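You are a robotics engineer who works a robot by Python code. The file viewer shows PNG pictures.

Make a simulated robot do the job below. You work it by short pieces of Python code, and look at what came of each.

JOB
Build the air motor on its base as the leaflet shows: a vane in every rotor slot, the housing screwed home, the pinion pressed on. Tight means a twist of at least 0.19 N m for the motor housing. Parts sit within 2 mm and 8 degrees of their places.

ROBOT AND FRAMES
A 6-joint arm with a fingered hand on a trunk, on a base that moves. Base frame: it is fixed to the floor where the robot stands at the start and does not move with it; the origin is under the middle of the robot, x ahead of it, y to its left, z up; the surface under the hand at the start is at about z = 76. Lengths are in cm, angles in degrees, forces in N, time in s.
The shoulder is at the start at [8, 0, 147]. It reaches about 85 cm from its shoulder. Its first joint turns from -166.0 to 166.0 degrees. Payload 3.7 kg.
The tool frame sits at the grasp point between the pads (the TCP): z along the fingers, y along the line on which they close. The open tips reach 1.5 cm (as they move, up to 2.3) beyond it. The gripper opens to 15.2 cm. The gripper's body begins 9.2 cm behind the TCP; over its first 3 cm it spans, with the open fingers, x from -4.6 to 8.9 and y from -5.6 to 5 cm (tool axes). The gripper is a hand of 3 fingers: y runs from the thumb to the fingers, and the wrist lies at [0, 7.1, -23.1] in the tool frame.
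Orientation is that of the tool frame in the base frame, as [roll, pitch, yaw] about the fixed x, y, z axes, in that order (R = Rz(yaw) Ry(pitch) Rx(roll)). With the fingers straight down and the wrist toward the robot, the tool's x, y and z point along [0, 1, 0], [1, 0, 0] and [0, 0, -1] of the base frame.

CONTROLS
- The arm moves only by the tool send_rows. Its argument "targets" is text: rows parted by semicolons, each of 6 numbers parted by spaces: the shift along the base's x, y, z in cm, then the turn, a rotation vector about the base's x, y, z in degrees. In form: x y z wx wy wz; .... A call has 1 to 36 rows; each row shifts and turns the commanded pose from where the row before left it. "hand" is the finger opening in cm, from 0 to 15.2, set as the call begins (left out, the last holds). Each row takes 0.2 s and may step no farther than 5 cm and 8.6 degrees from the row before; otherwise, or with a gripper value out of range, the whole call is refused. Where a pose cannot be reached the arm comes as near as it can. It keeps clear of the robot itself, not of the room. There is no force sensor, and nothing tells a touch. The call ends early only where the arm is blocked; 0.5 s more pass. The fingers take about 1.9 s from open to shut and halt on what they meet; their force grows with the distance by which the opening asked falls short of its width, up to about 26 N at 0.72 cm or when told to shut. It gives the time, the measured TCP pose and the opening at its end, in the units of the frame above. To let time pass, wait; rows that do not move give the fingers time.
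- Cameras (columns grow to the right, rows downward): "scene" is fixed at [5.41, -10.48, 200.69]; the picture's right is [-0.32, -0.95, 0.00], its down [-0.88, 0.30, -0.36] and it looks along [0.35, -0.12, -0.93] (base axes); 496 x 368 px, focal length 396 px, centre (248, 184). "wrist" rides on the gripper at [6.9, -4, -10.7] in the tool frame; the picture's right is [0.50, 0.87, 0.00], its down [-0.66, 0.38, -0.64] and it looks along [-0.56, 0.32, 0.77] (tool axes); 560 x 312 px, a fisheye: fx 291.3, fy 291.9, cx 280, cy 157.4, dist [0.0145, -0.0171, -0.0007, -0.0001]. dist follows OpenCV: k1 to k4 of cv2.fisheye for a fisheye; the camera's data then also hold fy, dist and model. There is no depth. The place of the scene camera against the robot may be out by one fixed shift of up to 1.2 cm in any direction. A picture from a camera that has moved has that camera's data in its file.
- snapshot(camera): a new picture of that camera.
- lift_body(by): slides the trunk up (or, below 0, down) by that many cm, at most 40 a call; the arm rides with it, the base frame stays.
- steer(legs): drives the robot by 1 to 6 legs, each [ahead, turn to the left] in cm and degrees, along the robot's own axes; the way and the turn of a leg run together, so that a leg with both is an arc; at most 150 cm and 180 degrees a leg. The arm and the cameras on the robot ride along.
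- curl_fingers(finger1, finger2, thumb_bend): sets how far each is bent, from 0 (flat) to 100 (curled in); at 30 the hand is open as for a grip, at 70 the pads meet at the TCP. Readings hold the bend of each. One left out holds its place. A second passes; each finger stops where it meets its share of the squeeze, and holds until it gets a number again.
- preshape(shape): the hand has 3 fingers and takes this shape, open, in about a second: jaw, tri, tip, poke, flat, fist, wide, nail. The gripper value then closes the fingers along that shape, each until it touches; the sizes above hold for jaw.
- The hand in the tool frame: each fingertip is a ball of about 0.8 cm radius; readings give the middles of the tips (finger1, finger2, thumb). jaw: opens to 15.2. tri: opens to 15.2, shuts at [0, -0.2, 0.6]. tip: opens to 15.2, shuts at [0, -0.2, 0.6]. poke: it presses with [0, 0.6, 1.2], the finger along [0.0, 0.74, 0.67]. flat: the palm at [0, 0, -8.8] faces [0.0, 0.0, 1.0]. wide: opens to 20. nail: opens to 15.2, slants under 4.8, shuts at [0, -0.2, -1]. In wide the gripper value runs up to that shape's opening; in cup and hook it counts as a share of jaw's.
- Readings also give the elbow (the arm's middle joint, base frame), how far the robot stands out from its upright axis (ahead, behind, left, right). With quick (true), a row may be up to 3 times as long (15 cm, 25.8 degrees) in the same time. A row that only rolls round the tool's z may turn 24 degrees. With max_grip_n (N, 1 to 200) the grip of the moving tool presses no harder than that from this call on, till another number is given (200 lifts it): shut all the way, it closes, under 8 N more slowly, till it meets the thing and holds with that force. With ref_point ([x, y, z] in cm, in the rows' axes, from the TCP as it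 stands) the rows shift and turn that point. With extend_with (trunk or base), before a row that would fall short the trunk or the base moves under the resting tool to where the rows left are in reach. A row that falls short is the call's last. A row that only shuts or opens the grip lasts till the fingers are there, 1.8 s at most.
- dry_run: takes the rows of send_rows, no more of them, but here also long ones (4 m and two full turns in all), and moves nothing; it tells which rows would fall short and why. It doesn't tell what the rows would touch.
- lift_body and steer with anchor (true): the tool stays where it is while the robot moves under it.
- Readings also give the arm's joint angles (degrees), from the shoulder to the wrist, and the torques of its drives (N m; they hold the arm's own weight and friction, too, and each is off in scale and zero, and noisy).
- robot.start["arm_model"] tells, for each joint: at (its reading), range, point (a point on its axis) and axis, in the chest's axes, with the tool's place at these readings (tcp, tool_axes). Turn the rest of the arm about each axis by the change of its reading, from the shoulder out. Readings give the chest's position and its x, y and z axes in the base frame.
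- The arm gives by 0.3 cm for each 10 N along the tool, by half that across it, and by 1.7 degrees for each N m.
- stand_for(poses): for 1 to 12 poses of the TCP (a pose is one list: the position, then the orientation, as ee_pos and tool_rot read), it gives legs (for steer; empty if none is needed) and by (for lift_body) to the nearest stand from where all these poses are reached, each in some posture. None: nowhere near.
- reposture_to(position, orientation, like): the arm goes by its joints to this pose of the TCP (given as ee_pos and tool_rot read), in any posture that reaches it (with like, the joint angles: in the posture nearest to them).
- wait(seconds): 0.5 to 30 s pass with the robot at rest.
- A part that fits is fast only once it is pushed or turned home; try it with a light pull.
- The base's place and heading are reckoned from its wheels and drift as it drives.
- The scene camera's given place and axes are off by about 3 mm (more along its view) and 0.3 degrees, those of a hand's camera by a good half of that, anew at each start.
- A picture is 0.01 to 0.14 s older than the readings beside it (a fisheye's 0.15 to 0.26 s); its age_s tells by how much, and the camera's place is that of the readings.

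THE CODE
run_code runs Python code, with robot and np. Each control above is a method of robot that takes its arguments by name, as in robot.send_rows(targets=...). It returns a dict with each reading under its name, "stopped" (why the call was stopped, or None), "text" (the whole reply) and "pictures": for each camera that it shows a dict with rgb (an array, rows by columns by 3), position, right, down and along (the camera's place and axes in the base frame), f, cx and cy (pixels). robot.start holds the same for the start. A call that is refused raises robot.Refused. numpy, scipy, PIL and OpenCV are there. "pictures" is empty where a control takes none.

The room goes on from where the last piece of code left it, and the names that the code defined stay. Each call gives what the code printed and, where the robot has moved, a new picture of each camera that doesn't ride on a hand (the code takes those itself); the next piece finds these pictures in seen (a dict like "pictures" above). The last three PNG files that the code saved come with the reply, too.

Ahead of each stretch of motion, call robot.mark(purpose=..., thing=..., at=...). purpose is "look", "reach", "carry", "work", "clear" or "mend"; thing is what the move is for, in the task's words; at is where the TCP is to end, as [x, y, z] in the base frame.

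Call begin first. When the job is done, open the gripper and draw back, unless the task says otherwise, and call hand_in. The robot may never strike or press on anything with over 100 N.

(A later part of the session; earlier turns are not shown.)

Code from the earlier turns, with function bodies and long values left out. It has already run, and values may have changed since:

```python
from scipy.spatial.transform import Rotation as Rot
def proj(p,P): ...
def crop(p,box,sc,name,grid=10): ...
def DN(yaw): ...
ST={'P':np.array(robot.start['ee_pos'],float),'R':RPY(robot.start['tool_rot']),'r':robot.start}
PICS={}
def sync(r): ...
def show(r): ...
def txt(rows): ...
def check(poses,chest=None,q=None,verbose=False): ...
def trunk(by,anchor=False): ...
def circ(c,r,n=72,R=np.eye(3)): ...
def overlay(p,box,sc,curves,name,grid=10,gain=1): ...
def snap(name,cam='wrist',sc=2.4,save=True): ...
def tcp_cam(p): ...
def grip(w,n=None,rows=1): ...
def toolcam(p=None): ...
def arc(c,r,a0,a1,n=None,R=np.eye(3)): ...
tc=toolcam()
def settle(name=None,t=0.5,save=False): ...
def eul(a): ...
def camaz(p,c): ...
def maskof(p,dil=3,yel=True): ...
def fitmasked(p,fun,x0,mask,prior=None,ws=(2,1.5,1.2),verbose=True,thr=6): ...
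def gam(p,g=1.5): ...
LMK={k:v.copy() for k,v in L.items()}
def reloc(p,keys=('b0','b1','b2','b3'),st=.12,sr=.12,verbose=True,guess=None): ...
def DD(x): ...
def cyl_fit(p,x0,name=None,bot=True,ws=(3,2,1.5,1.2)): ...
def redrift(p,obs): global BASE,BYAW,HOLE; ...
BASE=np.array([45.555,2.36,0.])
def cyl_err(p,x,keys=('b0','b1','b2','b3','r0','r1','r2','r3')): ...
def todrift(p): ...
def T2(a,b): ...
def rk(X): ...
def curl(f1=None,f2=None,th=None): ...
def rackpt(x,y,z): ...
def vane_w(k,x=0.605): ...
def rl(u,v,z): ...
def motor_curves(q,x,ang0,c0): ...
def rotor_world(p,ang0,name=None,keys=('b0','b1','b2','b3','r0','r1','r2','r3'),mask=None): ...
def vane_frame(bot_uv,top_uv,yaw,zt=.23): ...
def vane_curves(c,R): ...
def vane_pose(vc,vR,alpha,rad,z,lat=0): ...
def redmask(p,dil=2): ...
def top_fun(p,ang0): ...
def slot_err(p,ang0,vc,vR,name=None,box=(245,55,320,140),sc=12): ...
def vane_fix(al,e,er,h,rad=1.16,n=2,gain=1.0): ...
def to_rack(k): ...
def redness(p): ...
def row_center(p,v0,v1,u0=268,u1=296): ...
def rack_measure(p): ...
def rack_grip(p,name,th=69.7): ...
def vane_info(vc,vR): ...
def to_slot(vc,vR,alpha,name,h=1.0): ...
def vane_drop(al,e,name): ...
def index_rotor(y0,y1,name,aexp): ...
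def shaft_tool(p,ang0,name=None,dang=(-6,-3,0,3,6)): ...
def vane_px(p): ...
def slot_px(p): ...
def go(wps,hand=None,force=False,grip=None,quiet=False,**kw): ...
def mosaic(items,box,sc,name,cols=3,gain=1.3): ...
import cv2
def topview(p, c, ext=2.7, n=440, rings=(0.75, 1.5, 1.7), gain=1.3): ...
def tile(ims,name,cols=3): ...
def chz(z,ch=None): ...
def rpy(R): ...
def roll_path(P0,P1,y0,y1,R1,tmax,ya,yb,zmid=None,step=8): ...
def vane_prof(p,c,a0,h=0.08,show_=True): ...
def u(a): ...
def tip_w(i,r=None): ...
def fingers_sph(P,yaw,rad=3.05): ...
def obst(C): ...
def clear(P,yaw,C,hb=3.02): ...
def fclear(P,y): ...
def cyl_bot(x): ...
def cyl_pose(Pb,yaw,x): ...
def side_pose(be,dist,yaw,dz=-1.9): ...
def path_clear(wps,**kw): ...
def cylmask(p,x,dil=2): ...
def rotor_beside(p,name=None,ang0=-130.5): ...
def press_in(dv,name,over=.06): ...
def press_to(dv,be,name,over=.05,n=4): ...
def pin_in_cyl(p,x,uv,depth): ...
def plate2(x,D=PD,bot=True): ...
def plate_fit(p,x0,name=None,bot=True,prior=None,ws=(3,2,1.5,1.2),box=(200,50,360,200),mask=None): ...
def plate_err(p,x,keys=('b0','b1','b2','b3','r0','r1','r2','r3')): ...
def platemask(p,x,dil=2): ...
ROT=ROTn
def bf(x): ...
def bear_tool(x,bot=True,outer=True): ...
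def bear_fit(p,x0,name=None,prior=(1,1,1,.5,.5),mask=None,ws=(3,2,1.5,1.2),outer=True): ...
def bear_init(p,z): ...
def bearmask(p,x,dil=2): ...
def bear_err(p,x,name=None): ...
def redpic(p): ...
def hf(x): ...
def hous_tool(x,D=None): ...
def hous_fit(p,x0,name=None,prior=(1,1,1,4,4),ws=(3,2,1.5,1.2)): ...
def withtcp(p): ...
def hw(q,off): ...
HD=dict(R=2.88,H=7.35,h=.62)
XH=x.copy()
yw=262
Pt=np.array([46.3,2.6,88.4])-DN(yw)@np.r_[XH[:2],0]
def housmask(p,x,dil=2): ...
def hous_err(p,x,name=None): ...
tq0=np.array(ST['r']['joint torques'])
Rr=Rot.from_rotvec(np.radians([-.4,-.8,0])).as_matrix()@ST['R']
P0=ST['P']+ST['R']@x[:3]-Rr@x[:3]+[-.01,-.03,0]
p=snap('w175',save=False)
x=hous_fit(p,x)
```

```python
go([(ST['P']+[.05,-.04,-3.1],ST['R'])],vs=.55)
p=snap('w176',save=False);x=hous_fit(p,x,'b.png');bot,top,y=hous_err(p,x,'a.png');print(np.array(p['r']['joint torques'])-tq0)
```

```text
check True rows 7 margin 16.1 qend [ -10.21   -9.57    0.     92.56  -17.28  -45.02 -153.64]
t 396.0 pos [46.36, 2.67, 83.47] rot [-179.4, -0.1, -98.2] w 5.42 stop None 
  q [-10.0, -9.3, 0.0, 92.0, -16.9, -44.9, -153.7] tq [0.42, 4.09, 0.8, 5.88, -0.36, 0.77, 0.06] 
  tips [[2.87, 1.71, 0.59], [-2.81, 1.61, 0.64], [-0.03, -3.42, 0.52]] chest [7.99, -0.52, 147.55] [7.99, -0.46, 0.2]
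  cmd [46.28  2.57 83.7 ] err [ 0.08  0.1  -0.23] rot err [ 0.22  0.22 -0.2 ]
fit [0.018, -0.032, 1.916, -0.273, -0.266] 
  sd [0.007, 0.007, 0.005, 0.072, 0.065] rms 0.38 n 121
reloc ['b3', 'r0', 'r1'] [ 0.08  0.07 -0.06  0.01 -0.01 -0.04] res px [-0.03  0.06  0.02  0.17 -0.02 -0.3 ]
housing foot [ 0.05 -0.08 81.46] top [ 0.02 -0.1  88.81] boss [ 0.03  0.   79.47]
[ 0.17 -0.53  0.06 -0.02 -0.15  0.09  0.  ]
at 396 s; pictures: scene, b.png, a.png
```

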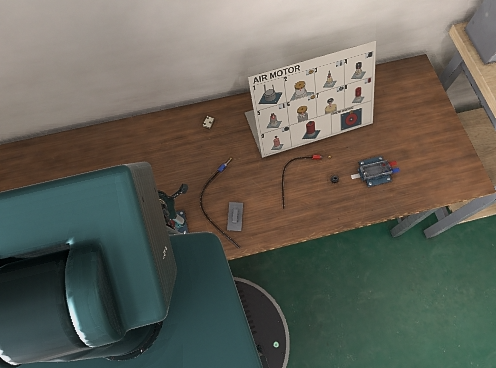

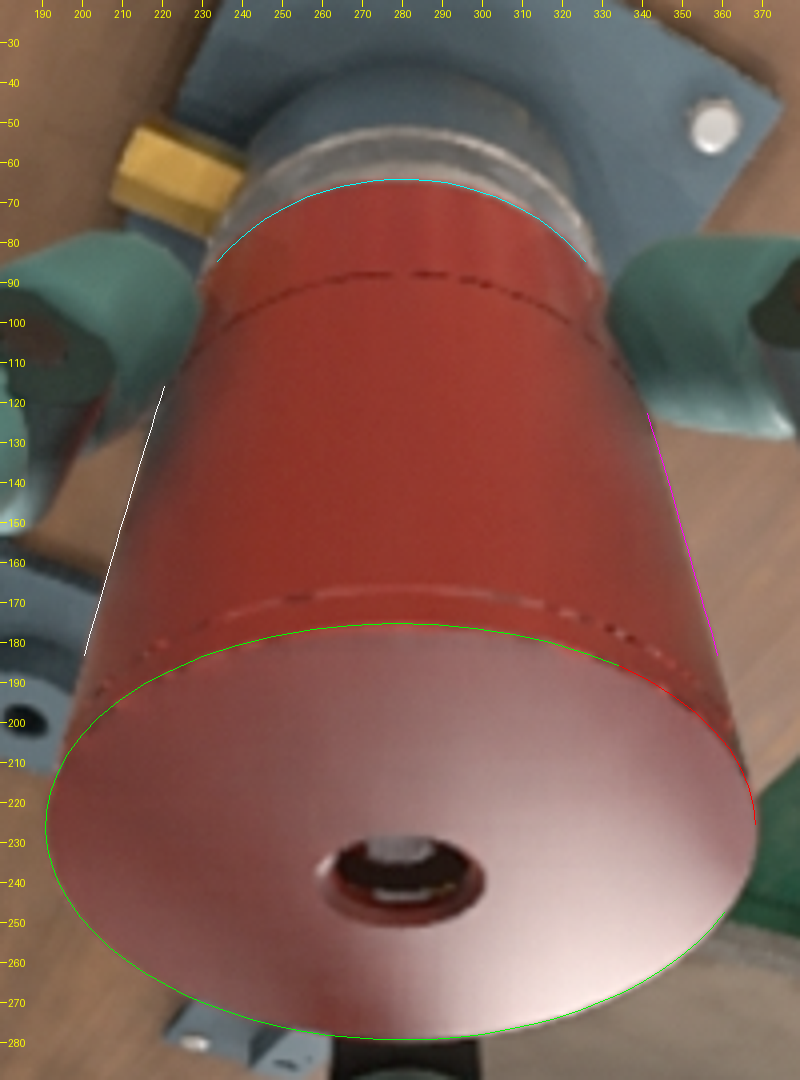

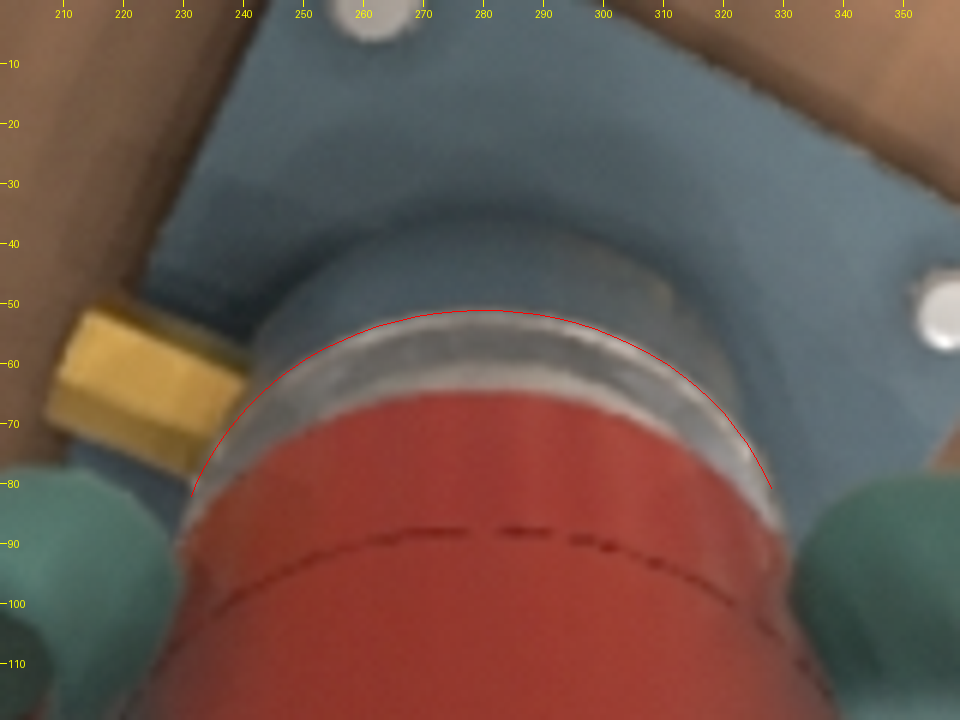

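```python
tq0=np.array(ST['r']['joint torques'])
go([(ST['P']+[0,.06,-1.15],ST['R'])],vs=.24,ease=False)
p=snap('w177',save=False);x=hous_fit(p,x,'b.png');bot,top,y=hous_err(p,x,'a.png');print(np.array(p['r']['joint torques'])-tq0)
```

```text
check True rows 5 margin 18.6 qend [ -10.33   -9.      0.     89.44  -18.19  -42.62 -152.36]
t 397.5 pos [46.24, 2.62, 82.18] rot [-179.6, -0.1, -98.2] w 5.39 stop None 
  q [-10.1, -8.8, 0.0, 88.9, -17.7, -42.6, -152.6] tq [-0.16, 4.94, 0.69, 6.57, -0.47, 0.87, 0.07] 
  tips [[2.87, 1.71, 0.59], [-2.81, 1.61, 0.64], [-0.03, -3.42, 0.52]] chest [8.01, -0.48, 147.55] [7.99, -0.46, 0.2]
  cmd [46.28  2.63 82.55] err [-0.04 -0.01 -0.37] rot err [ 0.25  0.42 -0.2 ]
fit [0.019, -0.043, 1.932, -0.422, -0.007] 
  sd [0.007, 0.007, 0.005, 0.065, 0.055] rms 0.38 n 113
reloc ['b3', 'r0', 'r1'] [ 0.02 -0.14  0.04  0.01 -0.01 -0.01] res px [ 0.02  0.   -0.03  0.31  0.   -0.28]
housing foot [ 0.06 -0.01 80.23] top [ 0.06  0.   87.58] boss [ 0.05  0.03 79.46]
[-0.58  0.85 -0.11  0.69 -0.11  0.1   0.01]
at 397 s; pictures: scene, b.png, a.png
```

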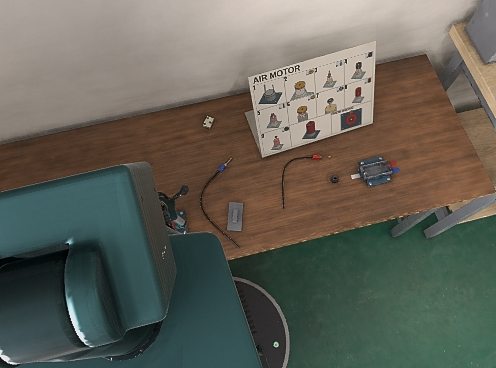

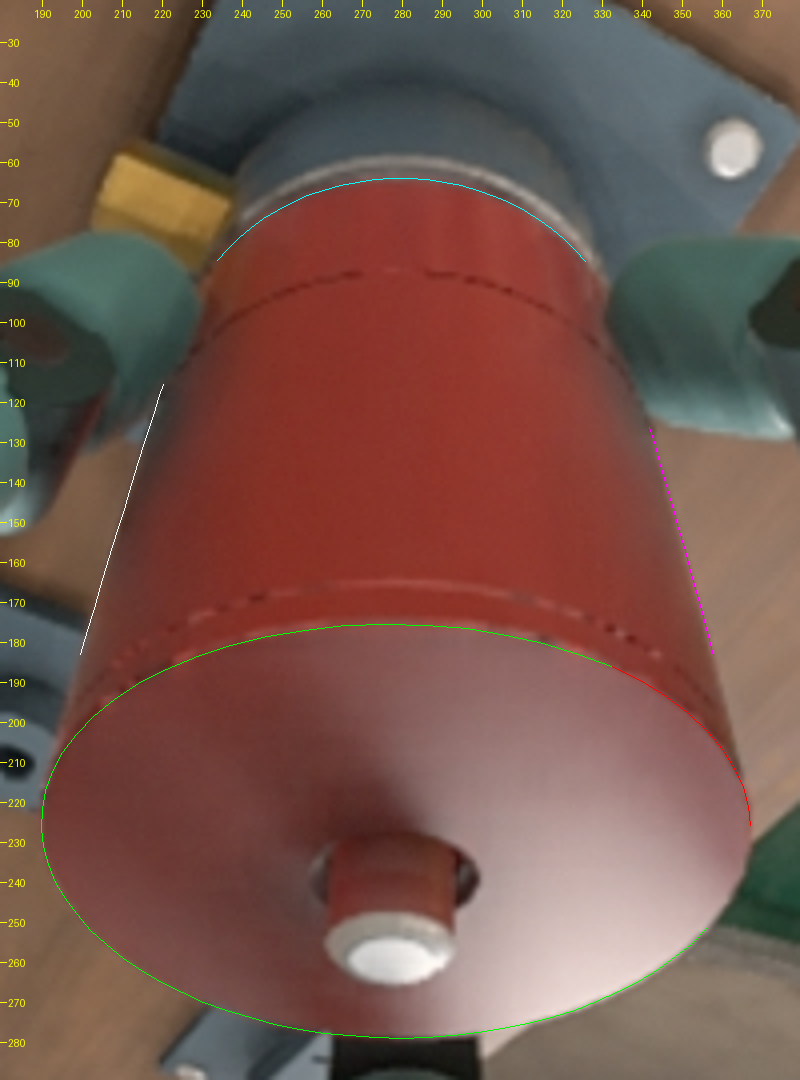

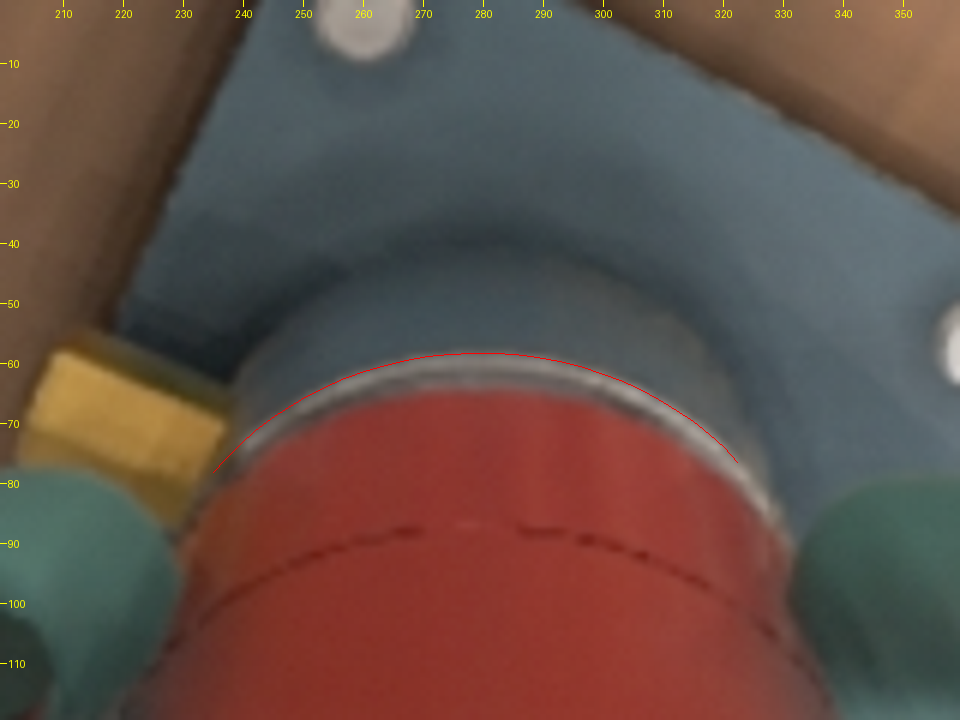

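```python
go([(ST['P']+[0,0,-.5],ST['R'])],vs=.17,ease=False)
p=snap('w178',save=False);x=hous_fit(p,x);bot,top,y=hous_err(p,x,'a.png');print(np.array(p['r']['joint torques'])-tq0)
```

```text
check True rows 3 margin 19.7 qend [ -10.24   -8.78    0.     88.1   -18.51  -41.53 -151.96]
t 398.6 pos [46.14, 2.54, 82.16] rot [-179.4, -0.2, -98.2] w 5.43 stop None 
  q [-10.2, -8.6, 0.0, 88.4, -18.1, -42.1, -152.2] tq [0.27, 2.84, 0.87, 3.28, -0.04, 0.63, 0.08] 
  tips [[2.87, 1.71, 0.59], [-2.83, 1.59, 0.48], [-0.03, -3.42, 0.52]] chest [7.84, -0.53, 147.58] [7.99, -0.46, 0.2]
  cmd [46.28  2.63 82.05] err [-0.14 -0.09  0.11] rot err [ 0.12  0.23 -0.2 ]
fit [0.035, -0.011, 1.852, -1.026, -0.23] 
  sd [0.008, 0.009, 0.006, 0.085, 0.08] rms 0.45 n 125
reloc ['b3', 'r0'] [ 0.12 -0.07 -0.06 -0.02 -0.03  0.01] res px [-0.02 -0.03  0.01  0.01]
housing foot [ 0.04 -0.02 80.26] top [ 0.09 -0.04 87.61] boss [ 0.06  0.03 79.47]
[-0.15 -1.25  0.07 -2.6   0.32 -0.14  0.02]
at 399 s; pictures: scene, a.png
```

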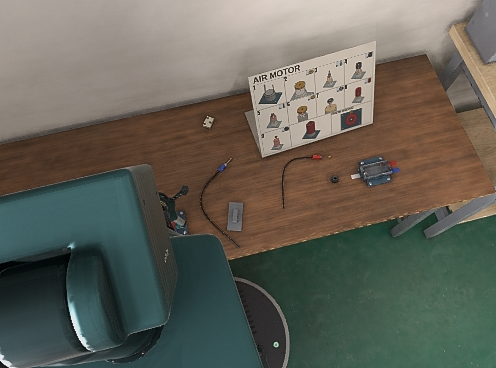

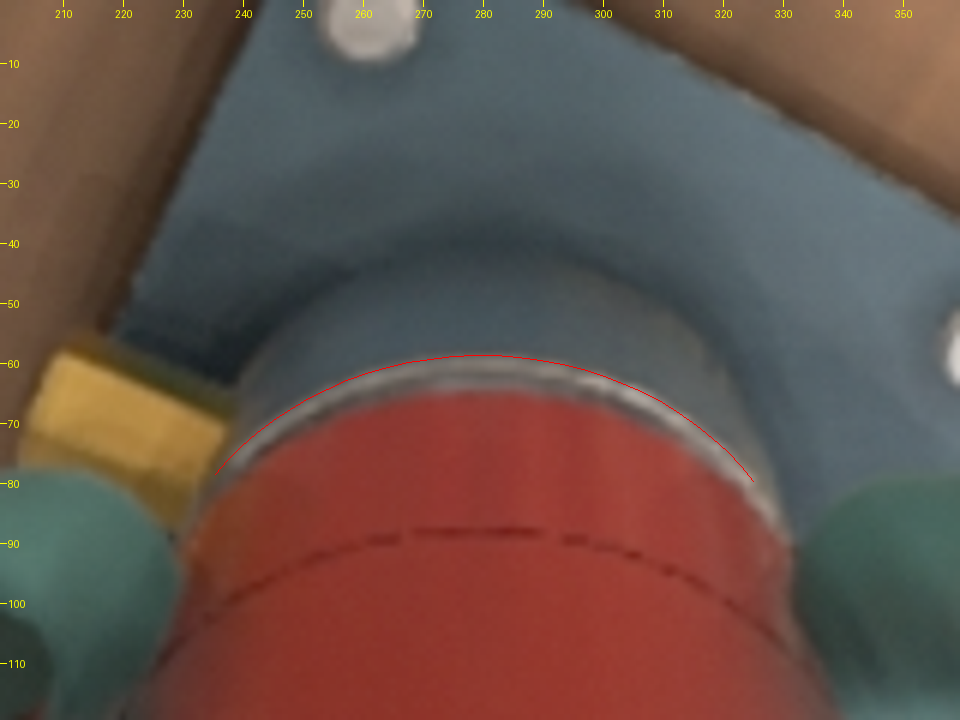

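```python
AX=np.array([46.3,2.62]);RO=eul([-.4,-.15,0])
def screw_wps(y0,y1,z0,z1,RO=RO,off=np.zeros(3)):
    n=max(int(np.ceil(abs(y1-y0)/20)),1);out=[]
    for k in range(1,n+1):
        yy=y0+(y1-y0)*k/n;R=DN(yy)@RO.T;out.append((np.r_[AX,z0+(z1-z0)*k/n]-DN(yy)@off,R))
    return out
def twist(r=None):
    """external wrench estimate from the joint torques needs a free baseline; print raw"""
    r=ST['r'] if r is None else r;print('  torques',r['joint torques'])
robot.mark(purpose='work',thing='motor housing',at=[46.3,2.6,81.5])
go(screw_wps(262,172,82.15,82.05),ws=8)
p=snap('w179',save=False);x=hous_fit(p,x,'b.png');bot,top,y=hous_err(p,x,'a.png')
```

```text
check True rows 13 margin 18.7 qend [-17.86   8.37   0.    68.71 -35.79 -96.25 -61.82]
t 401.7 pos [46.45, 2.65, 82.04] rot [-179.8, 0.1, 172.1] w 5.45 stop None 
  q [-17.8, 7.9, 0.0, 69.8, -35.7, -96.3, -62.1] tq [0.66, 5.46, 0.78, 2.26, -0.1, -0.17, 0.04] 
  tips [[2.87, 1.71, 0.59], [-2.83, 1.59, 0.48], [-0.03, -3.42, 0.52]] chest [7.92, -0.43, 147.46] [7.99, -0.46, 0.2]
  cmd [46.3   2.62 82.05] err [ 0.15  0.03 -0.01] rot err [ 0.16 -0.28  0.1 ]
fit [0.125, -0.091, 1.83, 0.175, 0.594] 
  sd [0.014, 0.013, 0.009, 0.108, 0.094] rms 0.53 n 118
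reloc ['r3'] [-0.17  0.   -0.06 -0.01  0.04  0.02] res px [ 0.01 -0.03]
housing foot [-0.19  0.03 80.19] top [-0.13  0.06 87.54] boss [ 0.02 -0.   79.46]
at 402 s; pictures: scene, b.png, a.png
```

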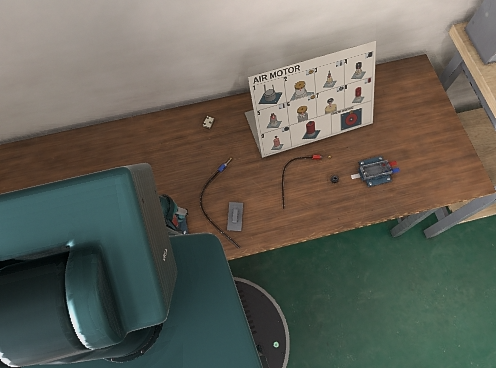

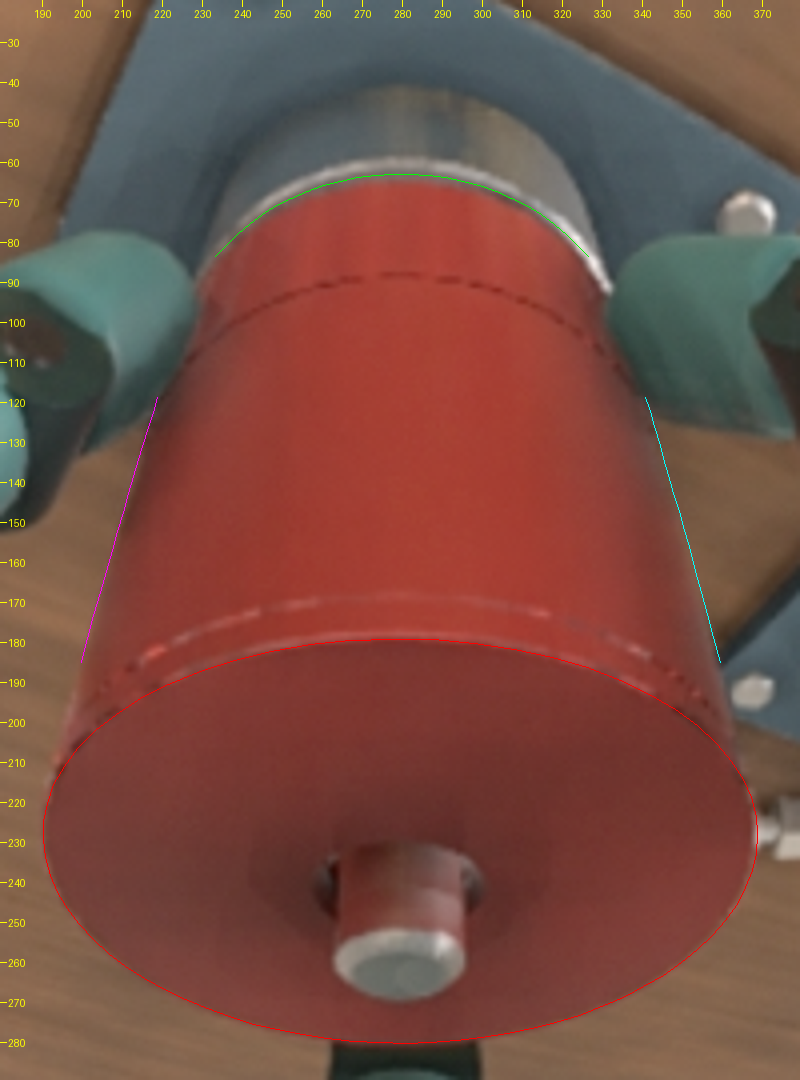

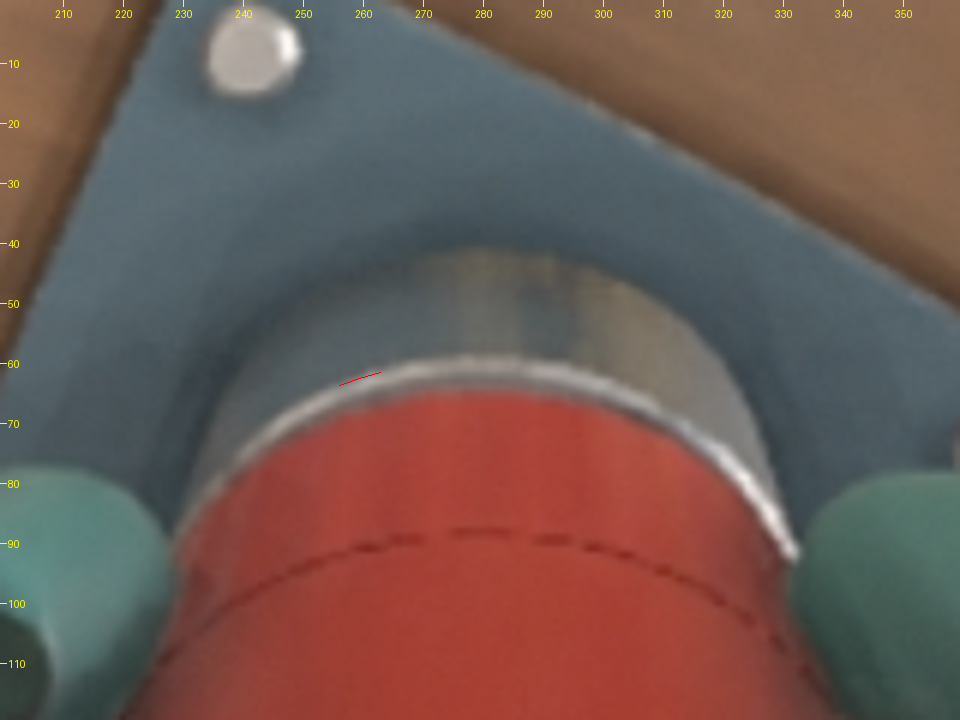

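```python
def subpix(d,k): 
    den=d[k-1]-2*d[k]+d[k+1];return k+(.5*(d[k-1]-d[k+1])/den if den else 0)
def hous_gap(p,verbose=True):
    a=p['rgb'].astype(float)[:,276:285].mean(1);red=(a[:,0]-a[:,1])/(a[:,0]+a[:,1]);g=a[:,1]
    d=np.gradient(red);k=45+np.argmax(d[45:100]);vf=subpix(d,k)
    dg=np.gradient(g);k2=k-10+np.argmax(dg[k-10:k-1]);vb=subpix(dg,k2)
    # shaft tip: far edge (white to red)
    k3=250+np.argmax(d[250:277]);vs=subpix(d,k3)
    k4=k3-30+np.argmin(d[k3-30:k3-5]);vn=subpix(d,k4)
    if verbose: print('foot v %.2f boss edge v %.2f gap px %.2f | tip near v %.2f far v %.2f'%(vf,vb,vf-vb,vn,vs))
    return vf,vb,vn,vs
def hous_top(p,x0):
    t=toolcam(p);f=lambda y:[circ(np.zeros(3),HD['R']-.02,70)@eul([y[3],y[4],0]).T+y[:3]]
    y,g=fitmasked(t,f,x0,maskof(p,2,False),prior=[1,1,1,.3,.3],ws=(3,2,1.5,1.2),thr=3,verbose=False);return y
def protrusion(p):
    vf,vb,vn,vs=hous_gap(p);y=hous_top(p,[0,0,-5.5,0,0])
    # tip's far rim on the housing's axis
    hs=np.arange(0,2.2,.01);eb=np.array([np.cos(np.radians(-30.1)),np.sin(np.radians(-30.1)),0])
    v=np.array([proj(tc,y[:3]-eb*.40-[0,0,h])[0][1] for h in hs]);h=hs[np.argmin(abs(v-vs))]
    print('  top in tool',y[:3],'tip above top %.2f'%h);return h
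for k in ('w177','w178','w179'): protrusion(PICS[k])
```

```text
foot v 64.60 boss edge v 58.33 gap px 6.28 | tip near v 247.38 far v 265.90
  top in tool [ 0.02 -0.09 -5.42] tip above top 0.74
foot v 64.78 boss edge v 58.81 gap px 5.97 | tip near v 249.24 far v 267.73
  top in tool [ 0.05 -0.11 -5.5 ] tip above top 0.74
foot v 64.69 boss edge v 58.95 gap px 5.74 | tip near v 251.70 far v 269.75
  top in tool [-0.02 -0.04 -5.47] tip above top 0.80
at 402 s; pictures: none, as the robot has not moved
```

```python
go(screw_wps(172,-66,82.05,81.92),ws=8.3)
p=snap('w180',save=False);protrusion(p);crop(gam(p,1.3),(180,20,380,290),4,'a.png')
```

```text
check True rows 30 margin 1.7 qend [ -0.12  -8.1    0.    87.5   22.01 -43.59 145.12]
t 408.2 pos [46.16, 2.55, 82.07] rot [-179.9, -0.3, -66.1] w 5.45 stop None 
  q [-0.5, -8.2, 0.0, 87.9, 21.2, -44.0, 146.0] tq [-0.57, 3.78, 0.76, 4.68, 0.45, 0.81, 0.21] 
  tips [[2.87, 1.71, 0.59], [-2.83, 1.59, 0.48], [-0.03, -3.42, 0.52]] chest [7.95, -0.59, 147.43] [7.99, -0.46, 0.2]
  cmd [46.3   2.62 81.92] err [-0.14 -0.07  0.15] rot err [-0.26  0.21 -0.1 ]
foot v 65.00 boss edge v 59.93 gap px 5.08 | tip near v 253.57 far v 271.43
  top in tool [ 0.1  -0.04 -5.5 ] tip above top 0.88
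at 408 s; pictures: scene, a.png
```

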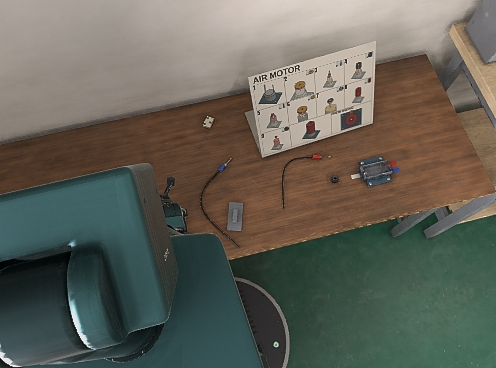

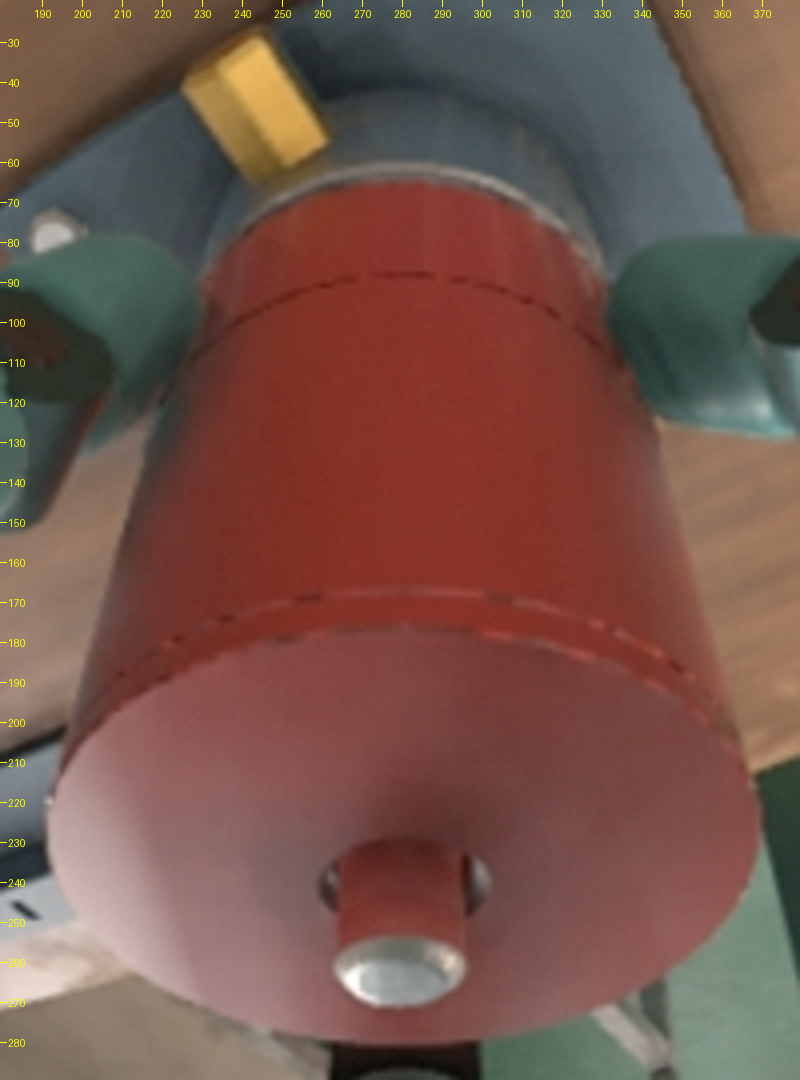

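```python
import inspect
print(ST['P'], rpy(ST['R']) if callable(rpy) else None)
r=ST['r']
print({k:v for k,v in r.items() if k not in ('pictures',)})
```

```text
[46.3   2.62 81.92] [-179.59999862926225, -0.1499963445974517, -66.00104719143701]
{'stopped': None, 'text': "clock: 408.2\nee_pos: [46.16, 2.55, 82.07]\ntool_rot: [-179.9, -0.3, -66.1]\ngripper_width: 5.45\nshape: jaw\nbend: [57.0, 57.0, 55.0]\nfingertips: [[2.87, 1.71, 0.59], [-2.83, 1.59, 0.48], [-0.03, -3.42, 0.52]]\njoint angles: [-0.5, -8.2, 0.0, 87.9, 21.2, -44.0, 146.0]\njoint torques: [-0.57, 3.78, 0.76, 4.68, 0.45, 0.81, 0.21]\nelbow: [14.62, -0.64, 113.11]\njoints allow a turn about the tool's z of: [10.0, -330.0]\ntrunk travel left (down, up): [-83.7, 0.3]\nrobot x, y, heading: [7.99, -0.46, 0.2]\nstands out: [47.3, 26.8, 30.4, 30.4]\nchest position: [7.95, -0.59, 147.43]\nchest axes: [[1.0, 0.0028, 0.0007], [-0.0028, 1.0, 0.0004], [-0.0007, -0.0004, 1.0]]", 'clock': 408.2, 'ee_pos': [46.16, 2.55, 82.07], 'tool_rot': [-179.9, -0.3, -66.1], 'gripper_width': 5.45, 'shape': 'jaw', 'bend': [57.0, 57.0, 55.0], 'fingertips': [[2.87, 1.71, 0.59], [-2.83, 1.59, 0.48], [-0.03, -3.42, 0.52]], 'joint angles': [-0.5, -8.2, 0.0, 87.9, 21.2, -44.0, 146.0], 'joint torques': [-0.57, 3.78, 0.76, 4.68, 0.45, 0.81, 0.21], 'elbow': [14.62, -0.64, 113.11], "joints allow a turn about the tool's z of": [10.0, -330.0], 'trunk travel left (down, up)': [-83.7, 0.3], 'robot x, y, heading': [7.99, -0.46, 0.2], 'stands out': [47.3, 26.8, 30.4, 30.4], 'chest position': [7.95, -0.59, 147.43], 'chest axes': [[1.0, 0.0028, 0.0007], [-0.0028, 1.0, 0.0004], [-0.0007, -0.0004, 1.0]]}
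at 408 s; pictures: none, as the robot has not moved
```

```python
p=snap('s1end')
protrusion(p)
print(RO, AX)
```

```text
foot v 64.97 boss edge v 59.92 gap px 5.06 | tip near v 253.64 far v 271.41
  top in tool [ 0.1  -0.04 -5.49] tip above top 0.89
[[ 1.    0.   -0.  ]
 [ 0.    1.    0.01]
 [ 0.   -0.01  1.  ]] [46.3   2.62]
at 408 s; pictures: s1end.png
```

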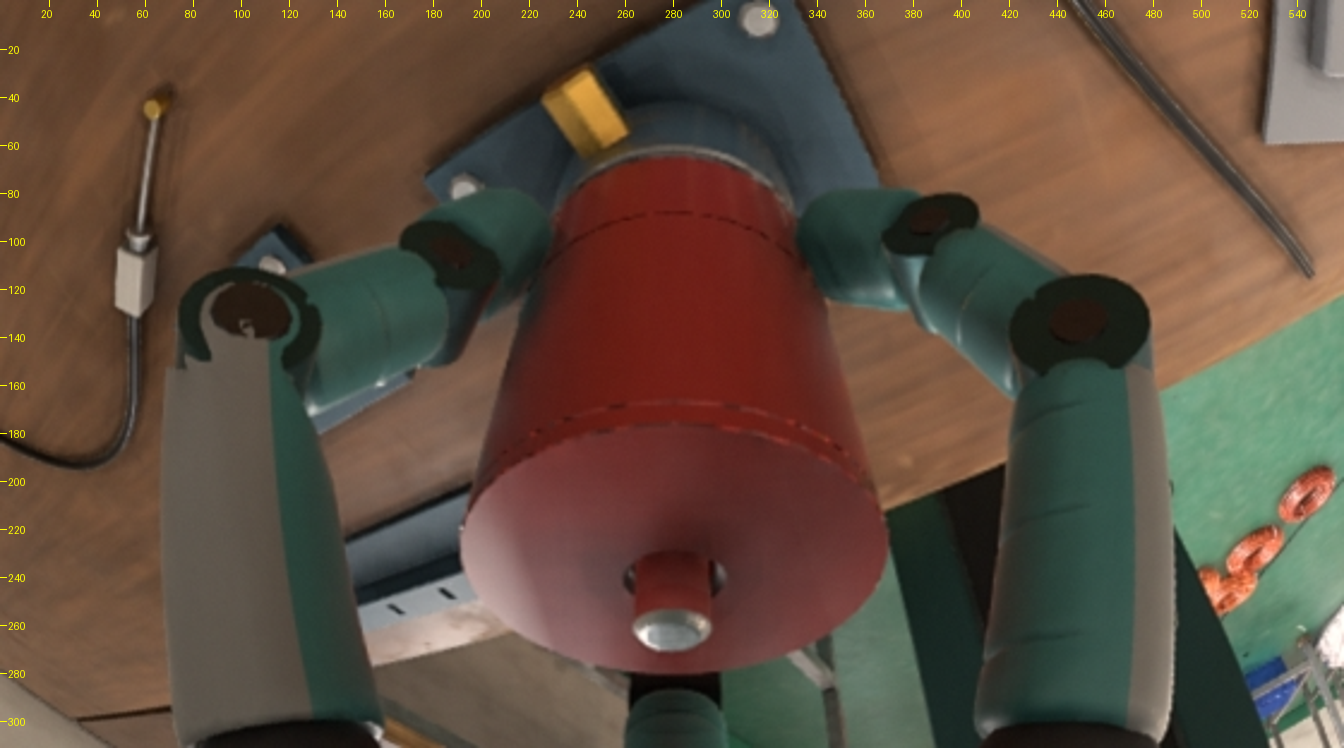

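```python
def rollback(deg,hand=7.6,dry=False):
    n=int(np.ceil(abs(deg)/23.0))+1;w=np.ones(n);w[0]=w[-1]=.5;w=w/w.sum()*deg
    ax=-ST['R'][:,2]
    rows=[np.zeros(6)]+[np.r_[0,0,0,ax*a] for a in w]
    poses=[];R=ST['R'].copy()
    for rr in rows:
        R=Rot.from_rotvec(np.radians(rr[3:])).as_matrix()@R;poses.append((ST['P'].copy(),R))
    ok=check(poses)
    d=robot.dry_run(targets=txt(rows));print(d['text'][:300])
    if dry or not ok: return
    r=robot.send_rows(targets=txt(rows),hand=hand);ST['r']=r;ST['R']=R;show(r)
    if r['stopped'] or 'out of reach' in r['text']:
        print(r['text']);sync(r);raise RuntimeError('short')
    return r
rollback(328,dry=True)
```

```text
check True rows 17 margin 1.9 qend [  -9.96   -8.45    0.     87.9   -17.55  -41.82 -152.67]
every row is in reach
fingertips at the last pose, as now bent (base frame): [[44.1, 0.0, 81.2], [45.0, 5.6, 81.3], [49.7, 2.2, 81.3]]
at 408 s; pictures: scene
```

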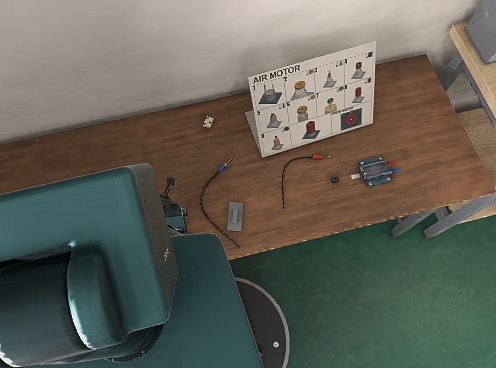

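```python
robot.mark(purpose='work',thing='motor housing',at=[46.3,2.62,81.9])
rollback(328,hand=8.0)
p=snap('s2a');protrusion(p)
```

```text
check True rows 17 margin 1.9 qend [  -9.96   -8.45    0.     87.9   -17.55  -41.82 -152.67]
every row is in reach
fingertips at the last pose, as now bent (base frame): [[44.1, 0.0, 81.2], [45.0, 5.6, 81.3], [49.7, 2.2, 81.3]]
t 413.1 pos [46.21, 2.57, 81.85] rot [-179.8, 0.0, -98.1] w 7.9 stop None 
  q [-9.9, -8.6, 0.0, 87.8, -17.5, -41.6, -152.8] tq [0.28, 4.67, 0.68, 5.18, -0.11, 0.64, 0.12] 
  tips [[4.28, 2.47, 0.62], [-4.14, 2.39, 0.6], [-0.02, -4.84, 0.58]] chest [7.97, -0.47, 147.48] [7.99, -0.46, 0.2]
foot v 67.01 boss edge v 61.75 gap px 5.27 | tip near v 242.32 far v 250.08
  top in tool [-0.06  0.03 -5.51] tip above top 0.00
at 413 s; pictures: scene, s2a.png
```

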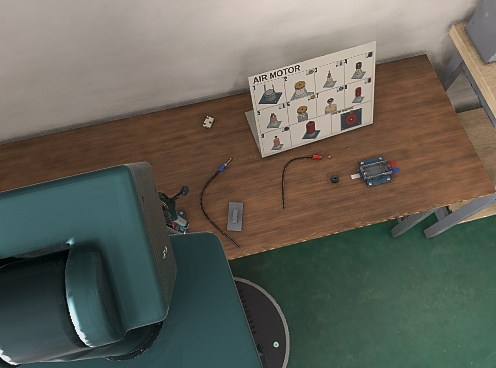

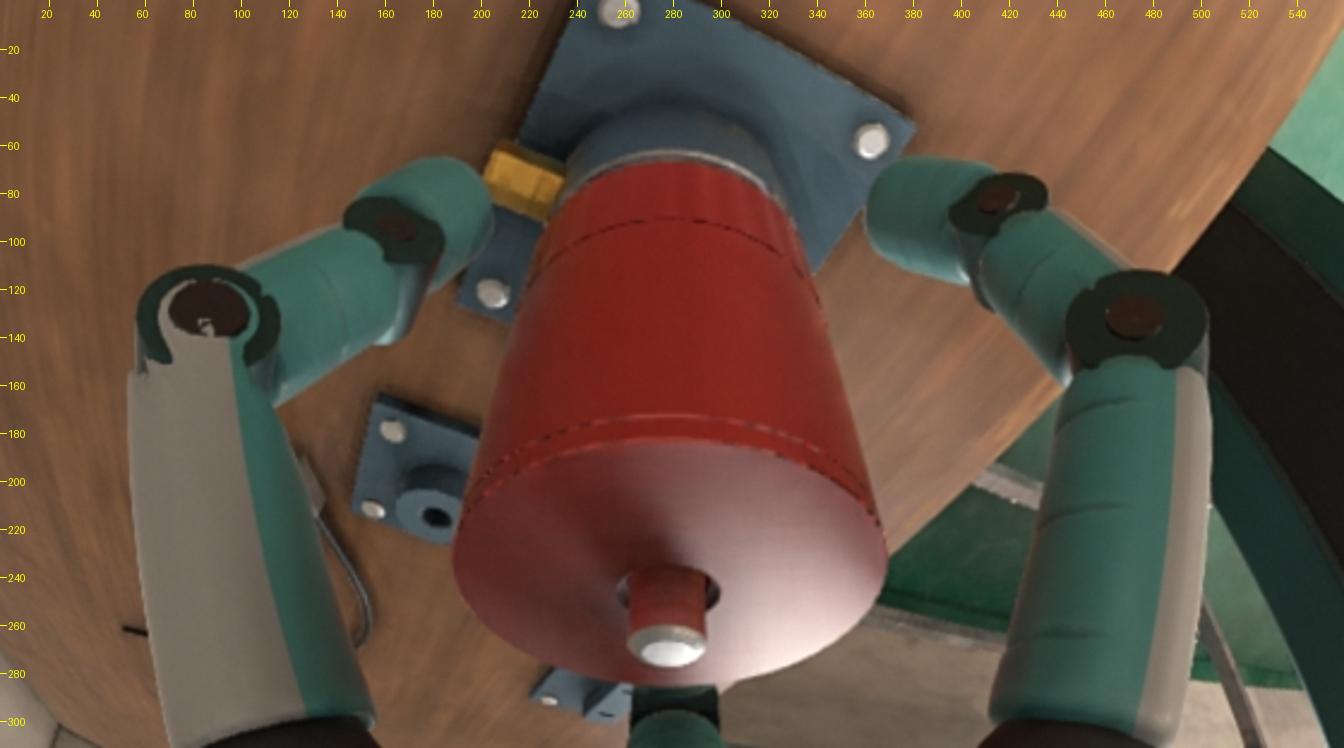

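```python
robot.mark(purpose='work',thing='motor housing',at=[46.3,2.62,81.78])
grip(0,10,rows=1)
p=snap('s2b',save=False);hous_gap(p)
go(screw_wps(262,100,81.92,81.84),ws=8.3)
p=snap('s2c');hous_gap(p);print(hous_top(p,[0,0,-5.5,0,0]))
```

```text
t 414.9 pos [46.26, 2.55, 81.81] rot [-179.6, 0.1, -98.2] w 5.3 stop None 
  q [-9.9, -8.5, 0.0, 87.6, -17.7, -41.5, -152.4] tq [-0.15, 3.47, 0.65, 4.68, -0.04, 0.41, 0.13] 
  tips [[3.02, 1.66, 0.61], [-2.89, 1.71, 0.61], [-0.01, -3.48, 0.59]] chest [8.01, -0.49, 147.48] [7.99, -0.46, 0.2]
foot v 68.16 boss edge v 62.73 gap px 5.43 | tip near v 245.40 far v 252.78
check True rows 21 margin 2.2 qend [  -6.32   17.79    0.     54.71   -2.32 -112.83   -3.65]
t 419.6 pos [46.34, 2.63, 81.78] rot [180.0, -0.2, 99.6] w 5.28 stop None 
  q [-6.3, 17.4, 0.0, 55.3, -2.2, -112.6, -3.3] tq [-0.28, 6.88, 0.79, 2.08, 0.71, -1.64, -0.18] 
  tips [[3.02, 1.66, 0.61], [-3.05, 1.73, 0.55], [-0.01, -3.48, 0.59]] chest [8.16, -0.56, 147.39] [7.99, -0.46, 0.2]
  cmd [46.3   2.62 81.84] err [ 0.04  0.01 -0.06] rot err [ 0.12 -0.39 -0.4 ]
foot v 69.22 boss edge v 64.57 gap px 4.65 | tip near v 238.72 far v 256.99
[ 0.05  0.04 -5.52 -0.26  0.05]
at 420 s; pictures: scene, s2c.png
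```

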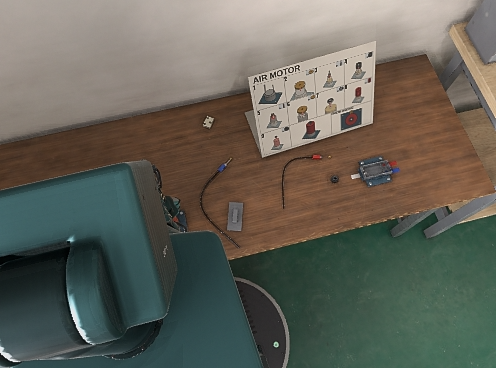

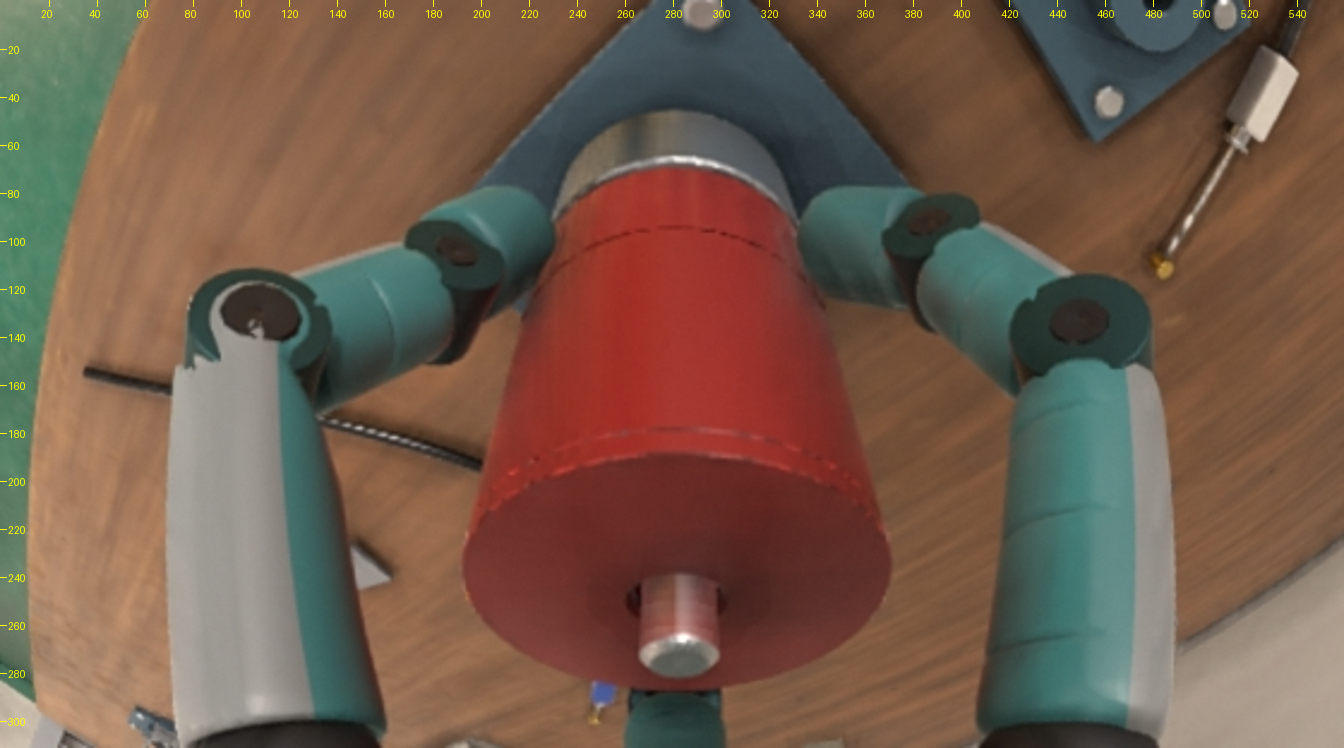

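```python
go(screw_wps(100,-66,81.84,81.77),ws=8.3)
p=snap('s2d');hous_gap(p);print(hous_top(p,[0,0,-5.5,0,0]))
```

```text
check True rows 21 margin 1.7 qend [ -0.44  -8.45   0.    87.65  21.84 -43.29 145.43]
t 424.3 pos [46.32, 2.61, 81.69] rot [-179.9, 0.0, -66.2] w 5.24 stop None 
  q [-0.3, -8.1, 0.0, 87.1, 21.9, -43.5, 145.6] tq [-0.29, 2.39, 0.83, 4.08, 0.91, -0.47, 0.53] 
  tips [[3.02, 1.66, 0.61], [-2.93, 1.67, 0.6], [-0.01, -3.48, 0.59]] chest [8.17, -0.58, 147.39] [7.99, -0.46, 0.2]
  cmd [46.3   2.62 81.77] err [ 0.02 -0.01 -0.08] rot err [ 0.02  0.34 -0.2 ]
foot v 66.99 boss edge v 63.07 gap px 3.91 | tip near v 248.75 far v 253.88
[ 0.02  0.03 -5.56  2.1   0.09]
at 424 s; pictures: scene, s2d.png
```

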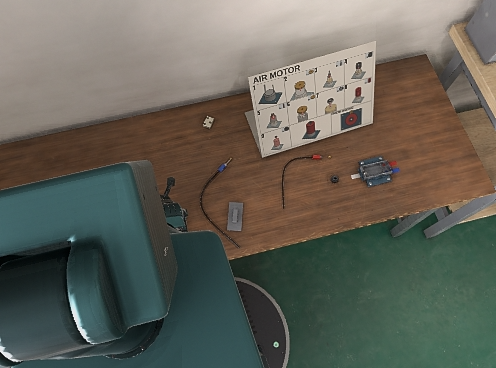

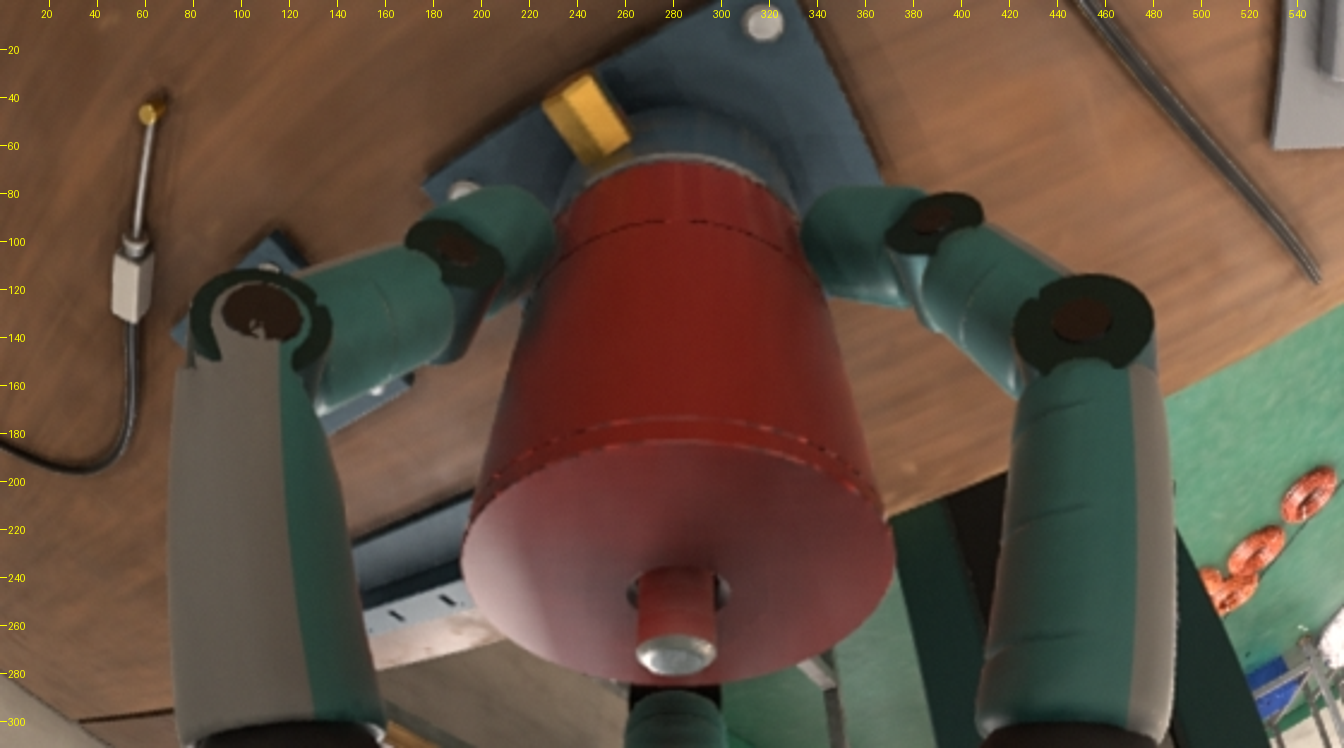

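```python
from PIL import Image
def z(p,box,sc=8,g=0.7):
    a=p['rgb'][box[1]:box[3],box[0]:box[2]].astype(float)/255
    im=Image.fromarray((a**g*255).astype(np.uint8));return im.resize((im.width*sc,im.height*sc),Image.BICUBIC)
ims=[z(PICS[n],(225,40,340,100),6) for n in ['s1end','s2a','s2c','s2d']]
Wd,Hh=ims[0].size;m=Image.new('RGB',(Wd*2,Hh*2))
for i,im in enumerate(ims): m.paste(im,((i%2)*Wd,(i//2)*Hh))
m.save('gaps.png')
for n in ['s1end','s2c','s2d']:
    print(n);print(PICS[n]['rgb'][55:74,277:285].mean(1).round().astype(int).T)
```

```text
s1end
[[ 48  49  50  51  56  77  96  94  77  84  90  98 105 108 108 109 108 108 108]
 [ 57  58  58  58  59  75  90  86  67  64  50  38  35  34  34  34  34  34  34]
 [ 61  62  62  60  59  71  83  78  60  58  45  33  30  28  28  28  28  28  28]]
s2c
[[106 107 108 108 108 109 108 106 102 117 195 216 169 115 114 132 145 151 152]
 [101 102 102 103 103 104 104 102  98 113 191 212 163 100  76  63  56  54  53]
 [ 91  92  93  94  94  95  95  94  90 106 186 208 159  96  71  58  50  48  48]]
s2d
[[ 44  46  47  48  50  51  53  57  73 100  99  92  91  99 108 112 113 113 113]
 [ 56  57  58  59  60  59  59  60  73  96  90  73  54  41  39  39  38  38  38]
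 [ 60  61  62  63  63  63  62  61  70  90  84  67  49  36  33  32  31  30  30]]
at 424 s; pictures: gaps.png
```

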